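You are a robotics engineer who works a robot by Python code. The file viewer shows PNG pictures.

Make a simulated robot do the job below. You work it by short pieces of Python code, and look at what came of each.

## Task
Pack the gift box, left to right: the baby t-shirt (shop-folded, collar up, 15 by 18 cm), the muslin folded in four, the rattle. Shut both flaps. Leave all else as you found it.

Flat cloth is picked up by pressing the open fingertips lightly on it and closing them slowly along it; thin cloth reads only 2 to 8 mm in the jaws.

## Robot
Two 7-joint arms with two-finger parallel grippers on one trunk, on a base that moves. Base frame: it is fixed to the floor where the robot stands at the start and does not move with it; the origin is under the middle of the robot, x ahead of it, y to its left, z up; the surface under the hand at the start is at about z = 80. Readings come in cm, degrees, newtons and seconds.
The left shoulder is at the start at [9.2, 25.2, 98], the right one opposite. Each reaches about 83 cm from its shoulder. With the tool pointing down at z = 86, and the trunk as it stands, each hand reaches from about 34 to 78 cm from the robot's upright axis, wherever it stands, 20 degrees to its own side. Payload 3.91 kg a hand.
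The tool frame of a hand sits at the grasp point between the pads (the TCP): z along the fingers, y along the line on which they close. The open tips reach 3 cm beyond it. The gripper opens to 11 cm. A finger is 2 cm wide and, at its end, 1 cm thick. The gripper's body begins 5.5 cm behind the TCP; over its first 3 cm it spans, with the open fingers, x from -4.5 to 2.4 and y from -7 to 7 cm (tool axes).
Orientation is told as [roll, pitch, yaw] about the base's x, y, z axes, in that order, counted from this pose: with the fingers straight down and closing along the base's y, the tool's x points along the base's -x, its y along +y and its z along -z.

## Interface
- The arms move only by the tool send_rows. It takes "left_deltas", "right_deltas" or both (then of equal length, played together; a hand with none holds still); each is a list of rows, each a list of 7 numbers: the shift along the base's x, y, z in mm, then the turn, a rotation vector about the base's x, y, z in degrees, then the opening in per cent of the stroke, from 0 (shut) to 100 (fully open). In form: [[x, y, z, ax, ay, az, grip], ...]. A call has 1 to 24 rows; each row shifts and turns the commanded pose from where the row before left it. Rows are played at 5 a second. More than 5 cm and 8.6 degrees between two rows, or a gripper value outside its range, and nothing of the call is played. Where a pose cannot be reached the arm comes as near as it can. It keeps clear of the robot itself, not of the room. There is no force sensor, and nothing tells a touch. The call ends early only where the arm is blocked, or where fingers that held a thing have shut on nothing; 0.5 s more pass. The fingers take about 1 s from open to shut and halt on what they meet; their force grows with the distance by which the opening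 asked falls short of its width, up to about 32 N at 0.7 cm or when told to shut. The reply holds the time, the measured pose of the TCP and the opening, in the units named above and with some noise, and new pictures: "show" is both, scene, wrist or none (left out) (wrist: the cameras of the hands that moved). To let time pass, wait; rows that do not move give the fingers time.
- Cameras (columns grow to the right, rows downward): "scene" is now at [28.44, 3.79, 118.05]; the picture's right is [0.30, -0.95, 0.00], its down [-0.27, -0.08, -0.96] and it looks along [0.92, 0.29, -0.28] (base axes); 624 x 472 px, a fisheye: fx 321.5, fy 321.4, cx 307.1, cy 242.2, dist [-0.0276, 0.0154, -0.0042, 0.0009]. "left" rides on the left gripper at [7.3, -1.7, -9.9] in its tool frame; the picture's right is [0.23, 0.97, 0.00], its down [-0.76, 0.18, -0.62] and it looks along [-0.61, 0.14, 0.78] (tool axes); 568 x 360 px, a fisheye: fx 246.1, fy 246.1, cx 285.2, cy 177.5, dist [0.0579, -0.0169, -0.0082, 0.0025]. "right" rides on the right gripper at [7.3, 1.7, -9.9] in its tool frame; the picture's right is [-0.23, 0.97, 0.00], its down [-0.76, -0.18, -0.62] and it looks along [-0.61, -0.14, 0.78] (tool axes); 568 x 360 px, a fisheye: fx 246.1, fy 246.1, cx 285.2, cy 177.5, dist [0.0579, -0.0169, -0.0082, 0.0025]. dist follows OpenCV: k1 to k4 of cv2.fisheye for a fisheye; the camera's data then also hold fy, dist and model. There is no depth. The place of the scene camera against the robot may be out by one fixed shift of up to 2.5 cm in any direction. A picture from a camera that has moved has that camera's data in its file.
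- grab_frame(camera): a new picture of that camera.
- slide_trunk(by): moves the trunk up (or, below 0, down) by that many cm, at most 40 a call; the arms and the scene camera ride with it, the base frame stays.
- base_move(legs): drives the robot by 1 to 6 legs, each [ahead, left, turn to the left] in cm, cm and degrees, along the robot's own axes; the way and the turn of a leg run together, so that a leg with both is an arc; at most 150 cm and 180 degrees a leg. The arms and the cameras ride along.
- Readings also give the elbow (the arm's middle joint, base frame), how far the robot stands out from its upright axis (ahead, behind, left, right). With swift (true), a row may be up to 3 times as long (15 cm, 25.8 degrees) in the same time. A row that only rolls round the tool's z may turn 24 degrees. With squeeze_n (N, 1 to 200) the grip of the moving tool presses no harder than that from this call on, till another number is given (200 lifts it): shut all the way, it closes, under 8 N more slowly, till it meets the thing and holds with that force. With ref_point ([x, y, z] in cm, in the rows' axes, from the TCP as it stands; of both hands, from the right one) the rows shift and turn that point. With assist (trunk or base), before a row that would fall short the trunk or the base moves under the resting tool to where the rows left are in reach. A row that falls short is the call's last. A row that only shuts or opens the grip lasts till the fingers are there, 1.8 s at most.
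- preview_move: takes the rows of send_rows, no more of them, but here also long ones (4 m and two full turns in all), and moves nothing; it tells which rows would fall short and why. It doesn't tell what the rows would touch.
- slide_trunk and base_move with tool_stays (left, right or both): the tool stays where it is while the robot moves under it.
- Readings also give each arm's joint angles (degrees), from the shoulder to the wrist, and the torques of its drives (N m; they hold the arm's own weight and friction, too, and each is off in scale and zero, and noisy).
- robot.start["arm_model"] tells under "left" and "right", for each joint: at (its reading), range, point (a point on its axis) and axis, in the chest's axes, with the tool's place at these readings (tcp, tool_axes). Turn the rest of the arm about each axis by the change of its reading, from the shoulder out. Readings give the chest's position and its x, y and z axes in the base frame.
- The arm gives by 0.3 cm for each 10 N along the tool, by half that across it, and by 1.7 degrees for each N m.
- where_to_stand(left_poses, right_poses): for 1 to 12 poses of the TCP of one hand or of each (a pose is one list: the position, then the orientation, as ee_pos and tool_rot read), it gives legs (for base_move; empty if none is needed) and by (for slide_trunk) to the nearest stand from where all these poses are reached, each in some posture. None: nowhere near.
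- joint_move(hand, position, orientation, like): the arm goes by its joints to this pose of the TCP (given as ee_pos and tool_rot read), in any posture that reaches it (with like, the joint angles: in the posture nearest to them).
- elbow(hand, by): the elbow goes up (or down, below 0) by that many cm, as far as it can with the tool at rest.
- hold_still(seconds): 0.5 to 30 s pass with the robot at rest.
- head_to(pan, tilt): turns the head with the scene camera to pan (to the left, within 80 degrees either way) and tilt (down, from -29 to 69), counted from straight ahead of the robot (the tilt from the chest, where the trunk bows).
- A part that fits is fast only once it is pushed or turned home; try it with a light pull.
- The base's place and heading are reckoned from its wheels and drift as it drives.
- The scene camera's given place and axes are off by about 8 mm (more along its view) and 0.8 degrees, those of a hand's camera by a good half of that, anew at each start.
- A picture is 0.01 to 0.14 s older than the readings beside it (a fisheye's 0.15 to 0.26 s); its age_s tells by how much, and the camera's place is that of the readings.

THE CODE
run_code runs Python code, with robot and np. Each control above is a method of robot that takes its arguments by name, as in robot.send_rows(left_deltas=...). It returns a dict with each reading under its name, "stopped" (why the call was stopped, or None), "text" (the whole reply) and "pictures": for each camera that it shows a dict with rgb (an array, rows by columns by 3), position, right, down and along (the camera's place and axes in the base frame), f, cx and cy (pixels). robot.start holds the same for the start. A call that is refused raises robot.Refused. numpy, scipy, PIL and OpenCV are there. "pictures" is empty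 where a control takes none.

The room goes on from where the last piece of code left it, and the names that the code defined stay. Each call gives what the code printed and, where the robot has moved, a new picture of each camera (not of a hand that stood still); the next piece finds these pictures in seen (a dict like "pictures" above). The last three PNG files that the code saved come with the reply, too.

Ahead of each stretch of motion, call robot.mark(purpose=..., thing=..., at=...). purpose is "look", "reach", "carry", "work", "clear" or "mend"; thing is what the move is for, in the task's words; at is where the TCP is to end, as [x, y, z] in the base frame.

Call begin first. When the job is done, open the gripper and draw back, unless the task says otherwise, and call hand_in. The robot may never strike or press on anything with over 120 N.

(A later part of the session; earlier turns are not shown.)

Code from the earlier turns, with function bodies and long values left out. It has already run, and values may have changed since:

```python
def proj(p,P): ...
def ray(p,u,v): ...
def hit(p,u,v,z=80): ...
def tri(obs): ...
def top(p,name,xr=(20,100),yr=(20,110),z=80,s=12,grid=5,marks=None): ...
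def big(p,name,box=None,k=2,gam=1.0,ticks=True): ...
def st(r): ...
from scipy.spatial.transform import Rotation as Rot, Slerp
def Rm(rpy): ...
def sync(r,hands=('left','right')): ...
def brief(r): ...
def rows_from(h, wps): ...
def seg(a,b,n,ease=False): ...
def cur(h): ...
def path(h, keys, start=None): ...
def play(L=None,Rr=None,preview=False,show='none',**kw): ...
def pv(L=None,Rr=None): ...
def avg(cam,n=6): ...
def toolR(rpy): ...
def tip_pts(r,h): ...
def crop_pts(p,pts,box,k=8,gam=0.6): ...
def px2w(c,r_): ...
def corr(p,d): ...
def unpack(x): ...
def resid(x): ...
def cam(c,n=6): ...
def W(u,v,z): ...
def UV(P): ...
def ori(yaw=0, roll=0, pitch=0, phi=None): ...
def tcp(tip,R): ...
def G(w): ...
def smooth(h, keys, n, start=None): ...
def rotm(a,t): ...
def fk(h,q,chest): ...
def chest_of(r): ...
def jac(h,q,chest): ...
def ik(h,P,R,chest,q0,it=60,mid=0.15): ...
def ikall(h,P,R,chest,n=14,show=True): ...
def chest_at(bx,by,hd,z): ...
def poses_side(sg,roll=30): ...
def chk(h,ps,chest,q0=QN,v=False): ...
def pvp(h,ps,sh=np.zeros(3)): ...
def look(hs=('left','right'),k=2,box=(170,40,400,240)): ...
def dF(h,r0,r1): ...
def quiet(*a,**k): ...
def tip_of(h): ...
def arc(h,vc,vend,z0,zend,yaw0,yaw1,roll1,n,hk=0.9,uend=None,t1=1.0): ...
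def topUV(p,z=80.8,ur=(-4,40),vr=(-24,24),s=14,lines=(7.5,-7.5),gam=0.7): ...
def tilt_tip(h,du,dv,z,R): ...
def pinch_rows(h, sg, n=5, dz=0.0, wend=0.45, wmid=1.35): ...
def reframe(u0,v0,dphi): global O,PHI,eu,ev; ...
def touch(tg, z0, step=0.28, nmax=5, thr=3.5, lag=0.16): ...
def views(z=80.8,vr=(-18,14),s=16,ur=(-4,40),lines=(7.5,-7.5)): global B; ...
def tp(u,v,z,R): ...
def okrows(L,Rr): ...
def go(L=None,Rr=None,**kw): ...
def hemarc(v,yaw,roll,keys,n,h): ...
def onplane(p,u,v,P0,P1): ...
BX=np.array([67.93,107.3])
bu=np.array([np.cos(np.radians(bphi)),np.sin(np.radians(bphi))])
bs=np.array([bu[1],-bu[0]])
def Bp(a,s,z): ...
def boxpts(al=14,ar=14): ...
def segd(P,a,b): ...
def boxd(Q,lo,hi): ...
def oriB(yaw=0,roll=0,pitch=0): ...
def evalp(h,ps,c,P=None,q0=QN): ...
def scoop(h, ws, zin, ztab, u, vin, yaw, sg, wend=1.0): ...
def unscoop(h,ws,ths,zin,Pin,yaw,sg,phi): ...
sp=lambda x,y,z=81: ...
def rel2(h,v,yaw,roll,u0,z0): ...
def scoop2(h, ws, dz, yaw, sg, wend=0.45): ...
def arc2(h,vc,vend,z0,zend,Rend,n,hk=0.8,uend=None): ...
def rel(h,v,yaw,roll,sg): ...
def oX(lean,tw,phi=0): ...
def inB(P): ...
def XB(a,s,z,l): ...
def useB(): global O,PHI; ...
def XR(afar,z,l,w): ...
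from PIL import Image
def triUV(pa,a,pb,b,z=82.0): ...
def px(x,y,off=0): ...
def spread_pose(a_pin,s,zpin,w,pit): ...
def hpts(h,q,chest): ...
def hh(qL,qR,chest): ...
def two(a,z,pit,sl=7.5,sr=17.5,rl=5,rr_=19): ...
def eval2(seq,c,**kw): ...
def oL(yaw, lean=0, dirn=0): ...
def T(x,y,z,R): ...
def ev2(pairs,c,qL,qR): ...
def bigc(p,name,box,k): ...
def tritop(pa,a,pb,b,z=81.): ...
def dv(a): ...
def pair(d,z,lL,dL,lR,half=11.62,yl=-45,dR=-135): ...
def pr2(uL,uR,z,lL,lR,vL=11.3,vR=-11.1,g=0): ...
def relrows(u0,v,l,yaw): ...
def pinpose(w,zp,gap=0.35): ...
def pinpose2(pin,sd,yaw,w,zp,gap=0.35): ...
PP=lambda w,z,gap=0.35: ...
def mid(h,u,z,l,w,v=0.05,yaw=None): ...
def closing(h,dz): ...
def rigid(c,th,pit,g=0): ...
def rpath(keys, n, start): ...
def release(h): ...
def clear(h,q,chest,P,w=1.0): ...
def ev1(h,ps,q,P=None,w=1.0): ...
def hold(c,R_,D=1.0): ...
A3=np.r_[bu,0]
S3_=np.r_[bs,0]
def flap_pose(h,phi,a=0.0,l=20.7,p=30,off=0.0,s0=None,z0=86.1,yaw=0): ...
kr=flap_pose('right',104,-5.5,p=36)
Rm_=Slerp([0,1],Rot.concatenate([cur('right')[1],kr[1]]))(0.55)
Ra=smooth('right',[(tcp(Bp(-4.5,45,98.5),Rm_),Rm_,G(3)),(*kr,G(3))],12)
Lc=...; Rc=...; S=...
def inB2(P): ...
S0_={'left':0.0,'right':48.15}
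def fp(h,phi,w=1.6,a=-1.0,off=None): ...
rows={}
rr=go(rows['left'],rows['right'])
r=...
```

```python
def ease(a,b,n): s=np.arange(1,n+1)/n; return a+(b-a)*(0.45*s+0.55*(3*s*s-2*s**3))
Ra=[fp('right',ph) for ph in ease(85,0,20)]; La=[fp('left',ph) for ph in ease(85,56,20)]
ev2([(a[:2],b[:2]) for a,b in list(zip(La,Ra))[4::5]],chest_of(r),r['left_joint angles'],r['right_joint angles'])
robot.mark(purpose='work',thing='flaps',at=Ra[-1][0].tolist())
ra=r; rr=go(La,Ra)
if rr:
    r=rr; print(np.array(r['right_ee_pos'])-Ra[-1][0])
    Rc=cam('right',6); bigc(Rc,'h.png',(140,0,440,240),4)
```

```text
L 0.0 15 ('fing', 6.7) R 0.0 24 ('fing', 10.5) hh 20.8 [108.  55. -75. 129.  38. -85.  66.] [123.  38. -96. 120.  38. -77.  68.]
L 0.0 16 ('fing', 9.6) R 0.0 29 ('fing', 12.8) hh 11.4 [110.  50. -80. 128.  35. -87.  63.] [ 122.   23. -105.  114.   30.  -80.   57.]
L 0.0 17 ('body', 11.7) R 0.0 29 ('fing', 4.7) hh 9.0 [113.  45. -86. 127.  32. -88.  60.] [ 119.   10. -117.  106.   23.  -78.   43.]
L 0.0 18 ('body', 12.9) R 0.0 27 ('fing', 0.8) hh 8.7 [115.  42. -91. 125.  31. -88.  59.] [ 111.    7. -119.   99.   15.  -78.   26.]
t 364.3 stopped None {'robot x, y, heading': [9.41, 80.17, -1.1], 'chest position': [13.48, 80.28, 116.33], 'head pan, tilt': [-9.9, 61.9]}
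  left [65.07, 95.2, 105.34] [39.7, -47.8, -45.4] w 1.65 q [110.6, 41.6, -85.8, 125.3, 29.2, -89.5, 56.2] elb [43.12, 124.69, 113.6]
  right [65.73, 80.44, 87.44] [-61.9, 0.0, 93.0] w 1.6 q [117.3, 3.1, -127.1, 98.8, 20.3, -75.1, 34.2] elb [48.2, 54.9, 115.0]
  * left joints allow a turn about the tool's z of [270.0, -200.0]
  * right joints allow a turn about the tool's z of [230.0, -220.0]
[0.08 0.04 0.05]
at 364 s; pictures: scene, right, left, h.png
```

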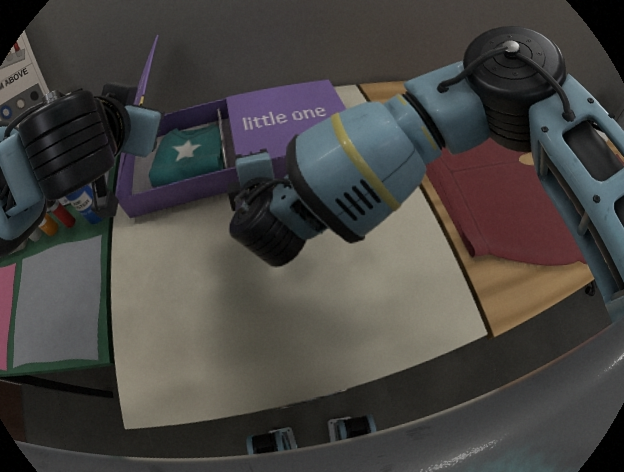

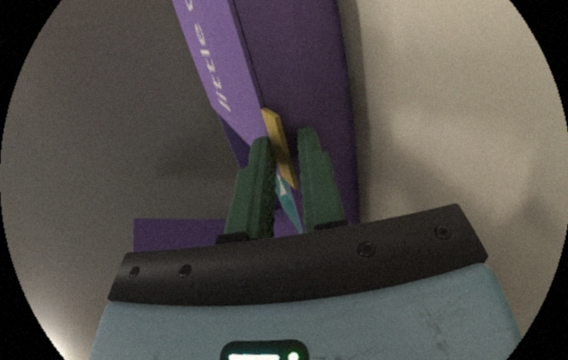

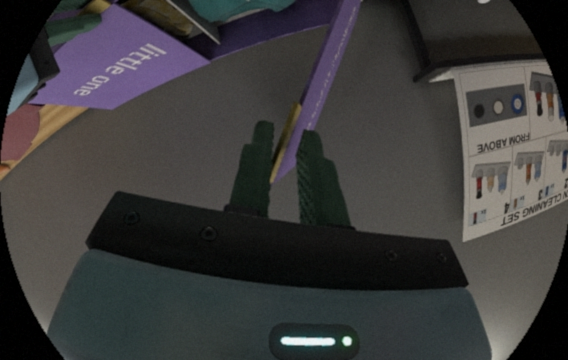

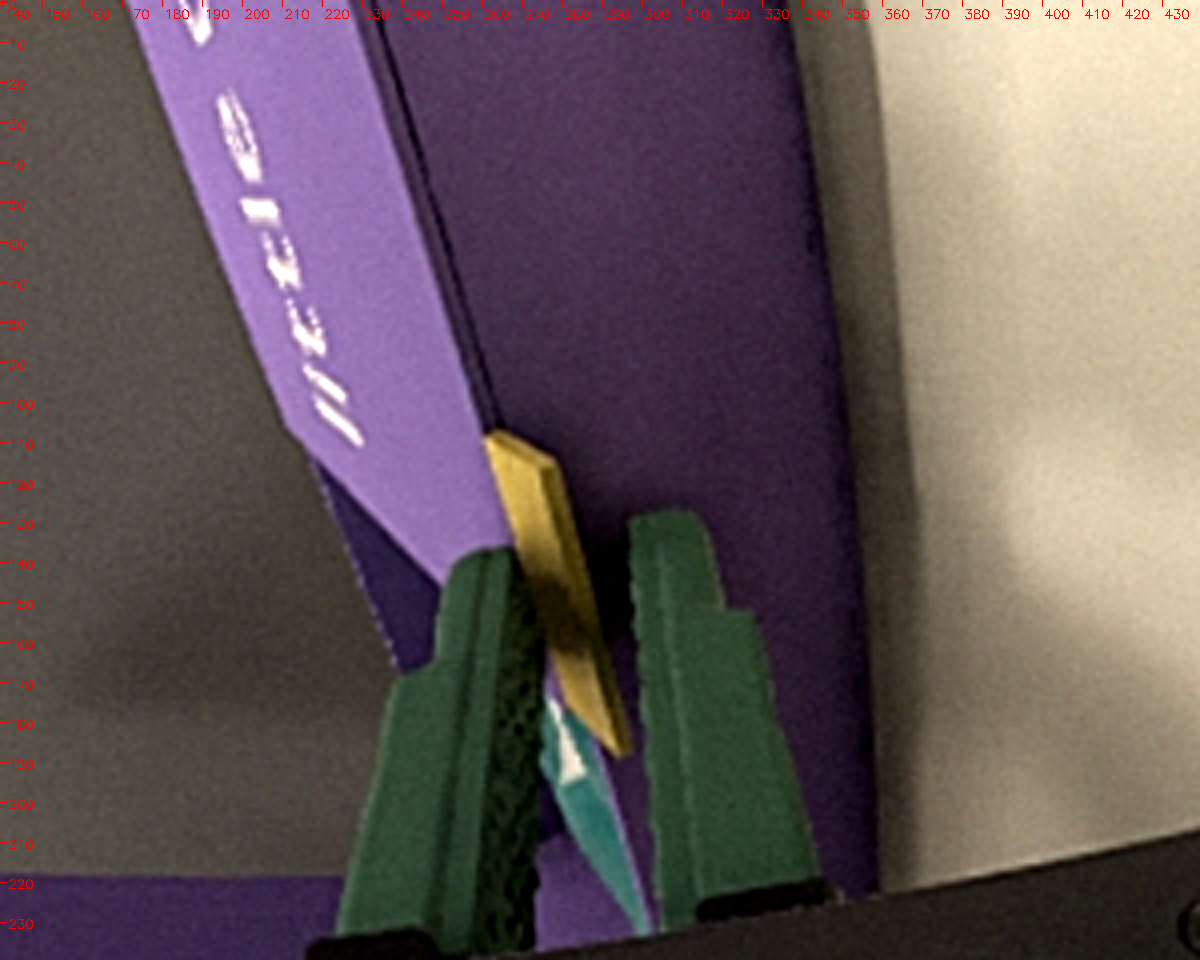

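```python
p_,R_,_=cur('right')
Ra=[(p_-0.5*A3+[0,0,.05],R_,G(2.4)),(p_-2.0*A3+[0,0,.1],R_,G(2.6)),(p_-3.8*A3+[0,0,.3],R_,G(2.8))]
Re=ori(90,0,-35)
Ra+=smooth('right',[(p_-7*A3+5*S3_+[0,0,3],Slerp([0,1],Rot.concatenate([R_,Re]))(0.3),G(5)),(tcp(Bp(-13,48,96),Re),Re,G(9))],13,start=Ra[-1])
La=[fp('left',ph) for ph in ease(56,0,17)]
La=[fp('left',55.9),fp('left',55.6)]+La; Ra+=[Ra[-1]]*(len(La)-len(Ra))
ev2([(a[:2],b[:2]) for a,b in list(zip(La,Ra))[2::3]],chest_of(r),r['left_joint angles'],r['right_joint angles'])
robot.mark(purpose='work',thing='left flap',at=La[-1][0].tolist())
rr=go(La,Ra)
if rr:
    r=rr; print(np.array(r['left_ee_pos'])-La[-1][0])
    Lc=cam('left',6); bigc(Lc,'h.png',(140,0,440,240),4)
```

```text
L 0.0 18 ('body', 13.4) R 0.0 26 ('fing', 4.3) hh 7.2 [113.  41. -89. 125.  30. -89.  57.] [ 111.    8. -120.  106.   15.  -85.   29.]
L 0.0 20 ('fing', 13.7) R 0.0 27 ('fing', 7.3) hh 6.2 [116.  36. -96. 123.  27. -89.  55.] [ 114.   16. -117.  117.   21.  -85.   26.]
L 0.0 24 ('fing', 10.4) R 0.0 17 ('fing', 10.4) hh 5.8 [ 117.   30. -104.  120.   24.  -88.   51.] [ 120.   27. -116.  127.   29.  -81.   21.]
L 0.0 28 ('fing', 6.3) R 0.0 10 ('fing', 12.0) hh 11.5 [ 116.   23. -111.  115.   21.  -87.   44.] [ 127.   40. -116.  134.   41.  -75.   12.]
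L 0.0 29 ('fing', 2.8) R 0.0 8 ('fing', 10.7) hh 15.7 [ 115.   19. -117.  111.   18.  -85.   38.] [ 134.   50. -116.  135.   52.  -70.    0.]
L 0.0 28 ('fing', 1.1) R 0.0 9 ('fing', 10.6) hh 16.9 [ 110.   17. -118.  107.   15.  -85.   29.] [ 136.   53. -116.  135.   56.  -69.   -3.]
t 368.6 stopped None {'robot x, y, heading': [9.41, 80.17, -1.1], 'chest position': [13.37, 80.3, 116.47], 'head pan, tilt': [-9.9, 61.9]}
  left [65.47, 85.78, 87.73] [62.8, 0.0, -86.9] w 1.75 q [107.1, 18.2, -115.8, 106.2, 11.6, -85.2, 25.2] elb [47.91, 112.61, 109.88]
  right [55.63, 58.69, 98.46] [-35.2, -0.1, 93.0] w 9.05 q [140.5, 50.9, -122.5, 134.8, 55.5, -65.2, -0.7] elb [35.6, 30.41, 124.08]
  * left joints allow a turn about the tool's z of [230.0, -230.0]
  * right joints allow a turn about the tool's z of [190.0, -180.0]
[0.09 0.04 0.34]
at 369 s; pictures: scene, right, left, h.png
```

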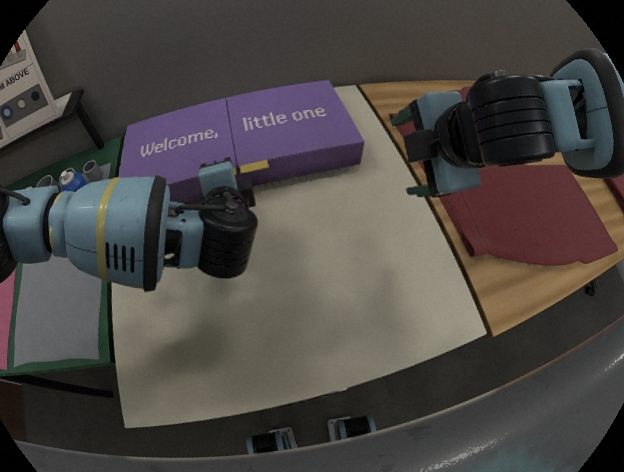

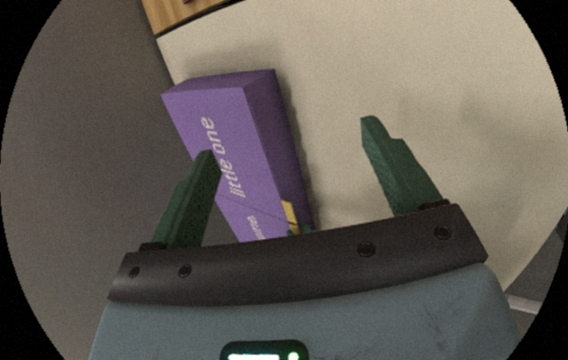

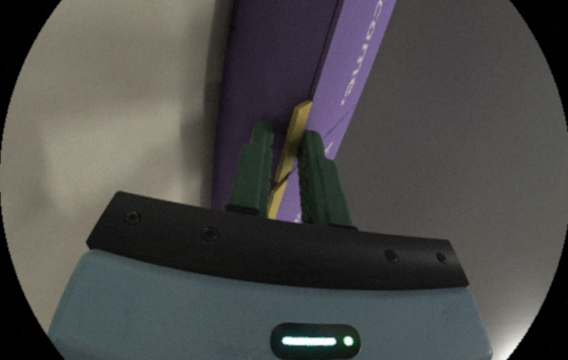

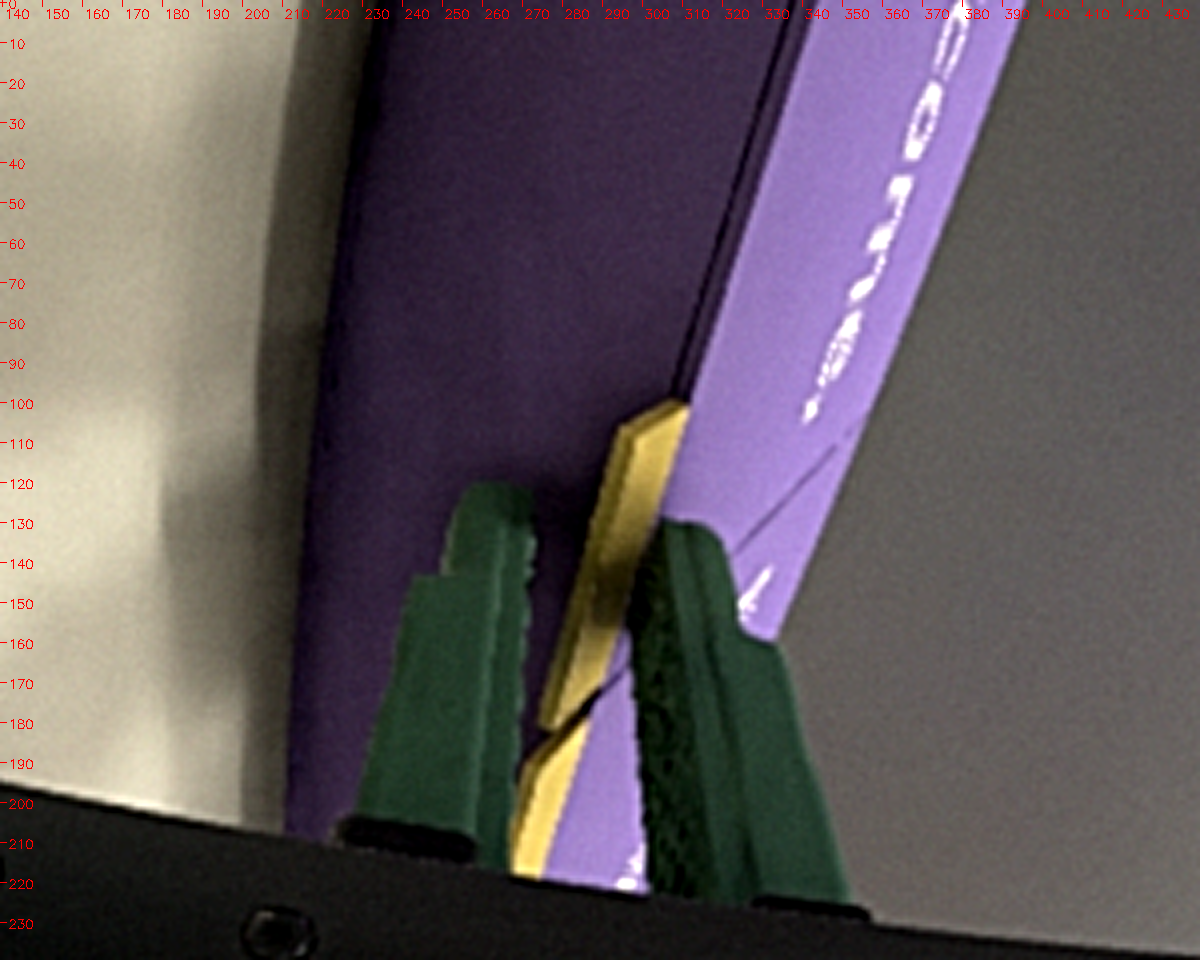

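```python
p_,R_,_=cur('left')
La=[(p_+[0,0,.45],R_,G(2.5)),(p_-0.7*A3+[0,0,.5],R_,G(2.7)),(p_-2.2*A3+[0,0,.55],R_,G(2.8)),(p_-3.9*A3+[0,0,.7],R_,G(3.0))]
Re=ori(-90,0,-30)
La+=smooth('left',[(p_-7*A3-4*S3_+[0,0,3.5],Slerp([0,1],Rot.concatenate([R_,Re]))(0.3),G(6)),(tcp(Bp(-12,6,97),Re),Re,100)],11,start=La[-1])
Ra=[(cur('right')[0],cur('right')[1],100)]*len(La)
ev1('left',La[2::3],r['left_joint angles'],boxpts(-90,-90))
robot.mark(purpose='clear',thing='left flap',at=La[-1][0].tolist())
rr=go(La,Ra)
if rr:
    r=rr; S=cam('scene',12); Lc=cam('left',6); Rc=cam('right',6)
    Image.fromarray(S['rgb']).resize((1248,944),Image.LANCZOS).save('s.png')
    bigc(S,'a.png',(105,70,385,225),5)
    Image.fromarray(np.hstack([bigc(Lc,None,(130,0,450,250),3),bigc(Rc,None,(130,0,450,250),3)])).save('h.png')
```

```text
l 0.0 26 ('fing', 2.1) [ 108.   18. -117.  110.   13.  -89.   27.]
l 0.0 23 ('fing', 5.8) [ 112.   21. -118.  120.   19.  -91.   29.]
l 0.0 13 ('fing', 9.3) [ 119.   31. -116.  130.   32.  -87.   24.]
l 0.0 8 ('fing', 12.7) [ 128.   43. -112.  136.   49.  -80.   14.]
l 0.0 8 ('fing', 14.9) [ 134.   52. -111.  135.   64.  -77.    1.]
t 371.9 stopped None {'robot x, y, heading': [9.41, 80.17, -1.1], 'chest position': [13.49, 80.31, 116.29], 'head pan, tilt': [-9.9, 61.9]}
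  left [54.81, 100.57, 99.56] [30.0, -0.1, -87.3] w 10.95 q [127.3, 53.5, -102.3, 135.3, 63.2, -81.4, -1.0] elb [38.19, 130.0, 119.5]
  right [55.68, 58.68, 98.43] [-34.9, -0.1, 93.0] w 11.0 q [140.9, 51.0, -122.3, 134.7, 56.3, -65.2, -1.2] elb [35.6, 30.31, 124.0]
  * left joints allow a turn about the tool's z of [180.0, -180.0]
  * right joints allow a turn about the tool's z of [190.0, -180.0]
at 372 s; pictures: scene, right, left, s.png, a.png, h.png
```

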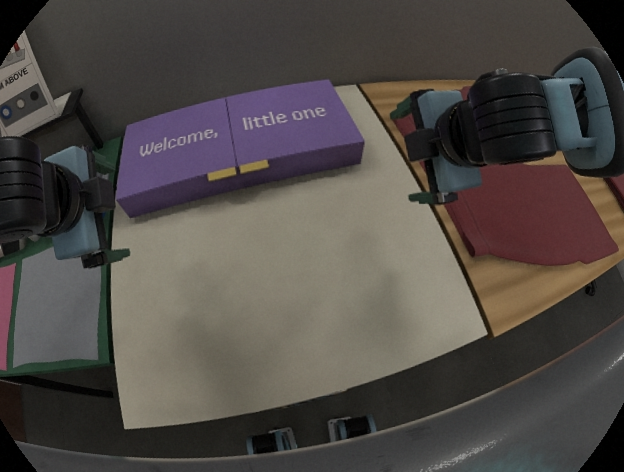

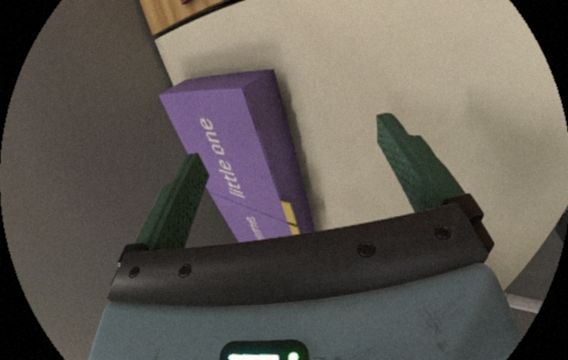

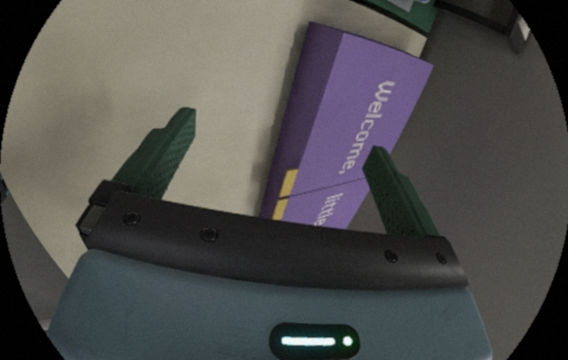

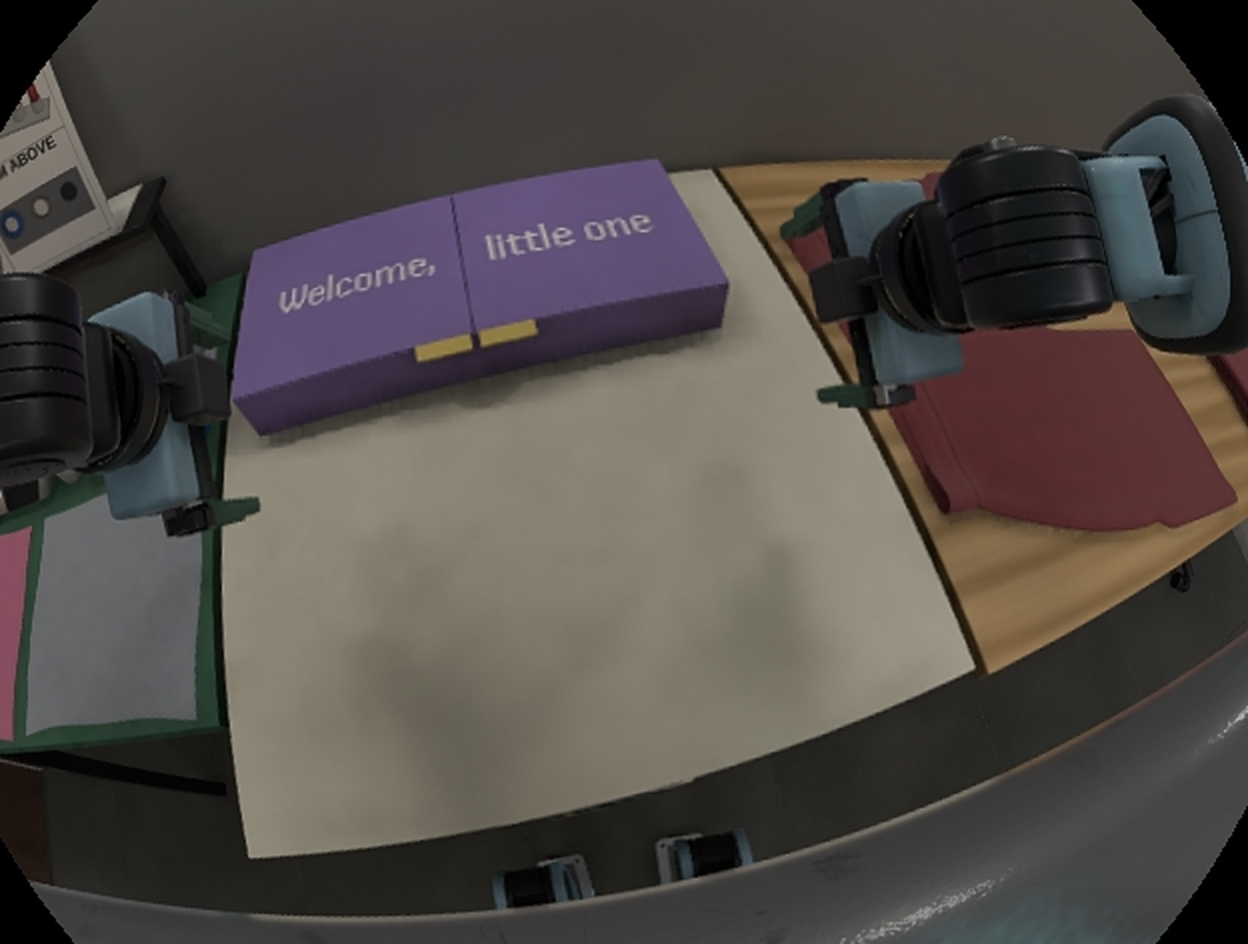

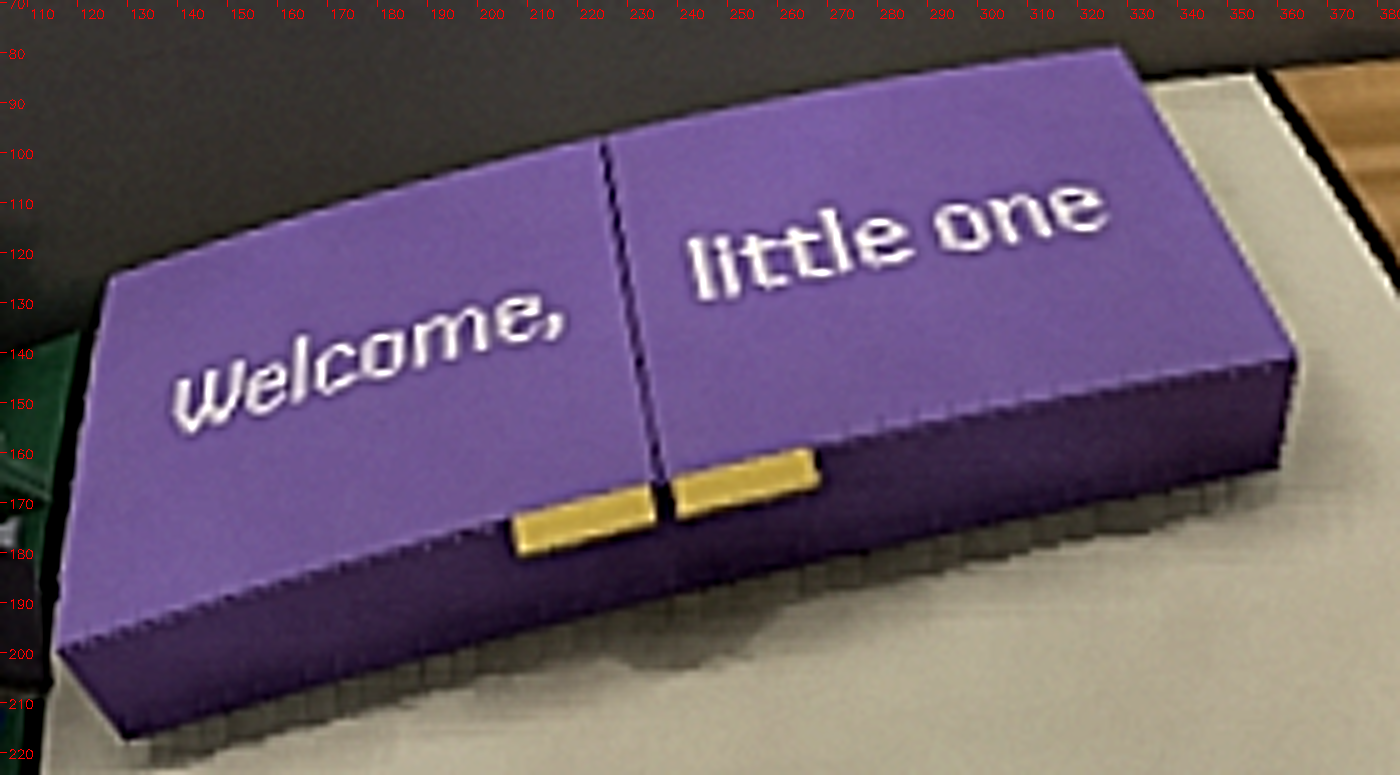

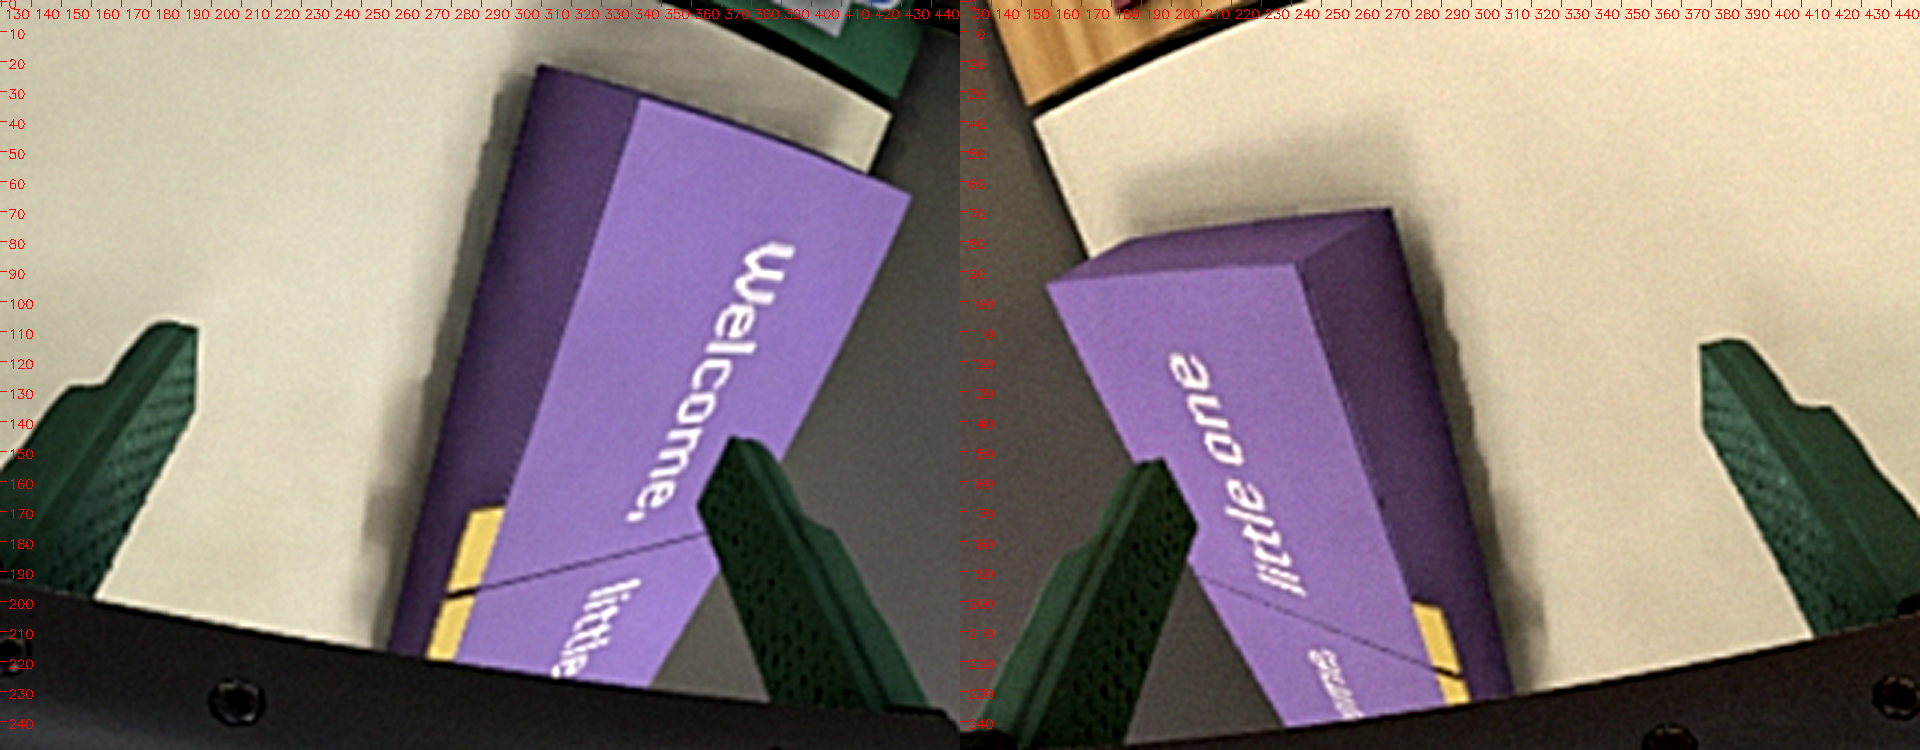

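Request:
hand_in()

```text
Handed in.
```

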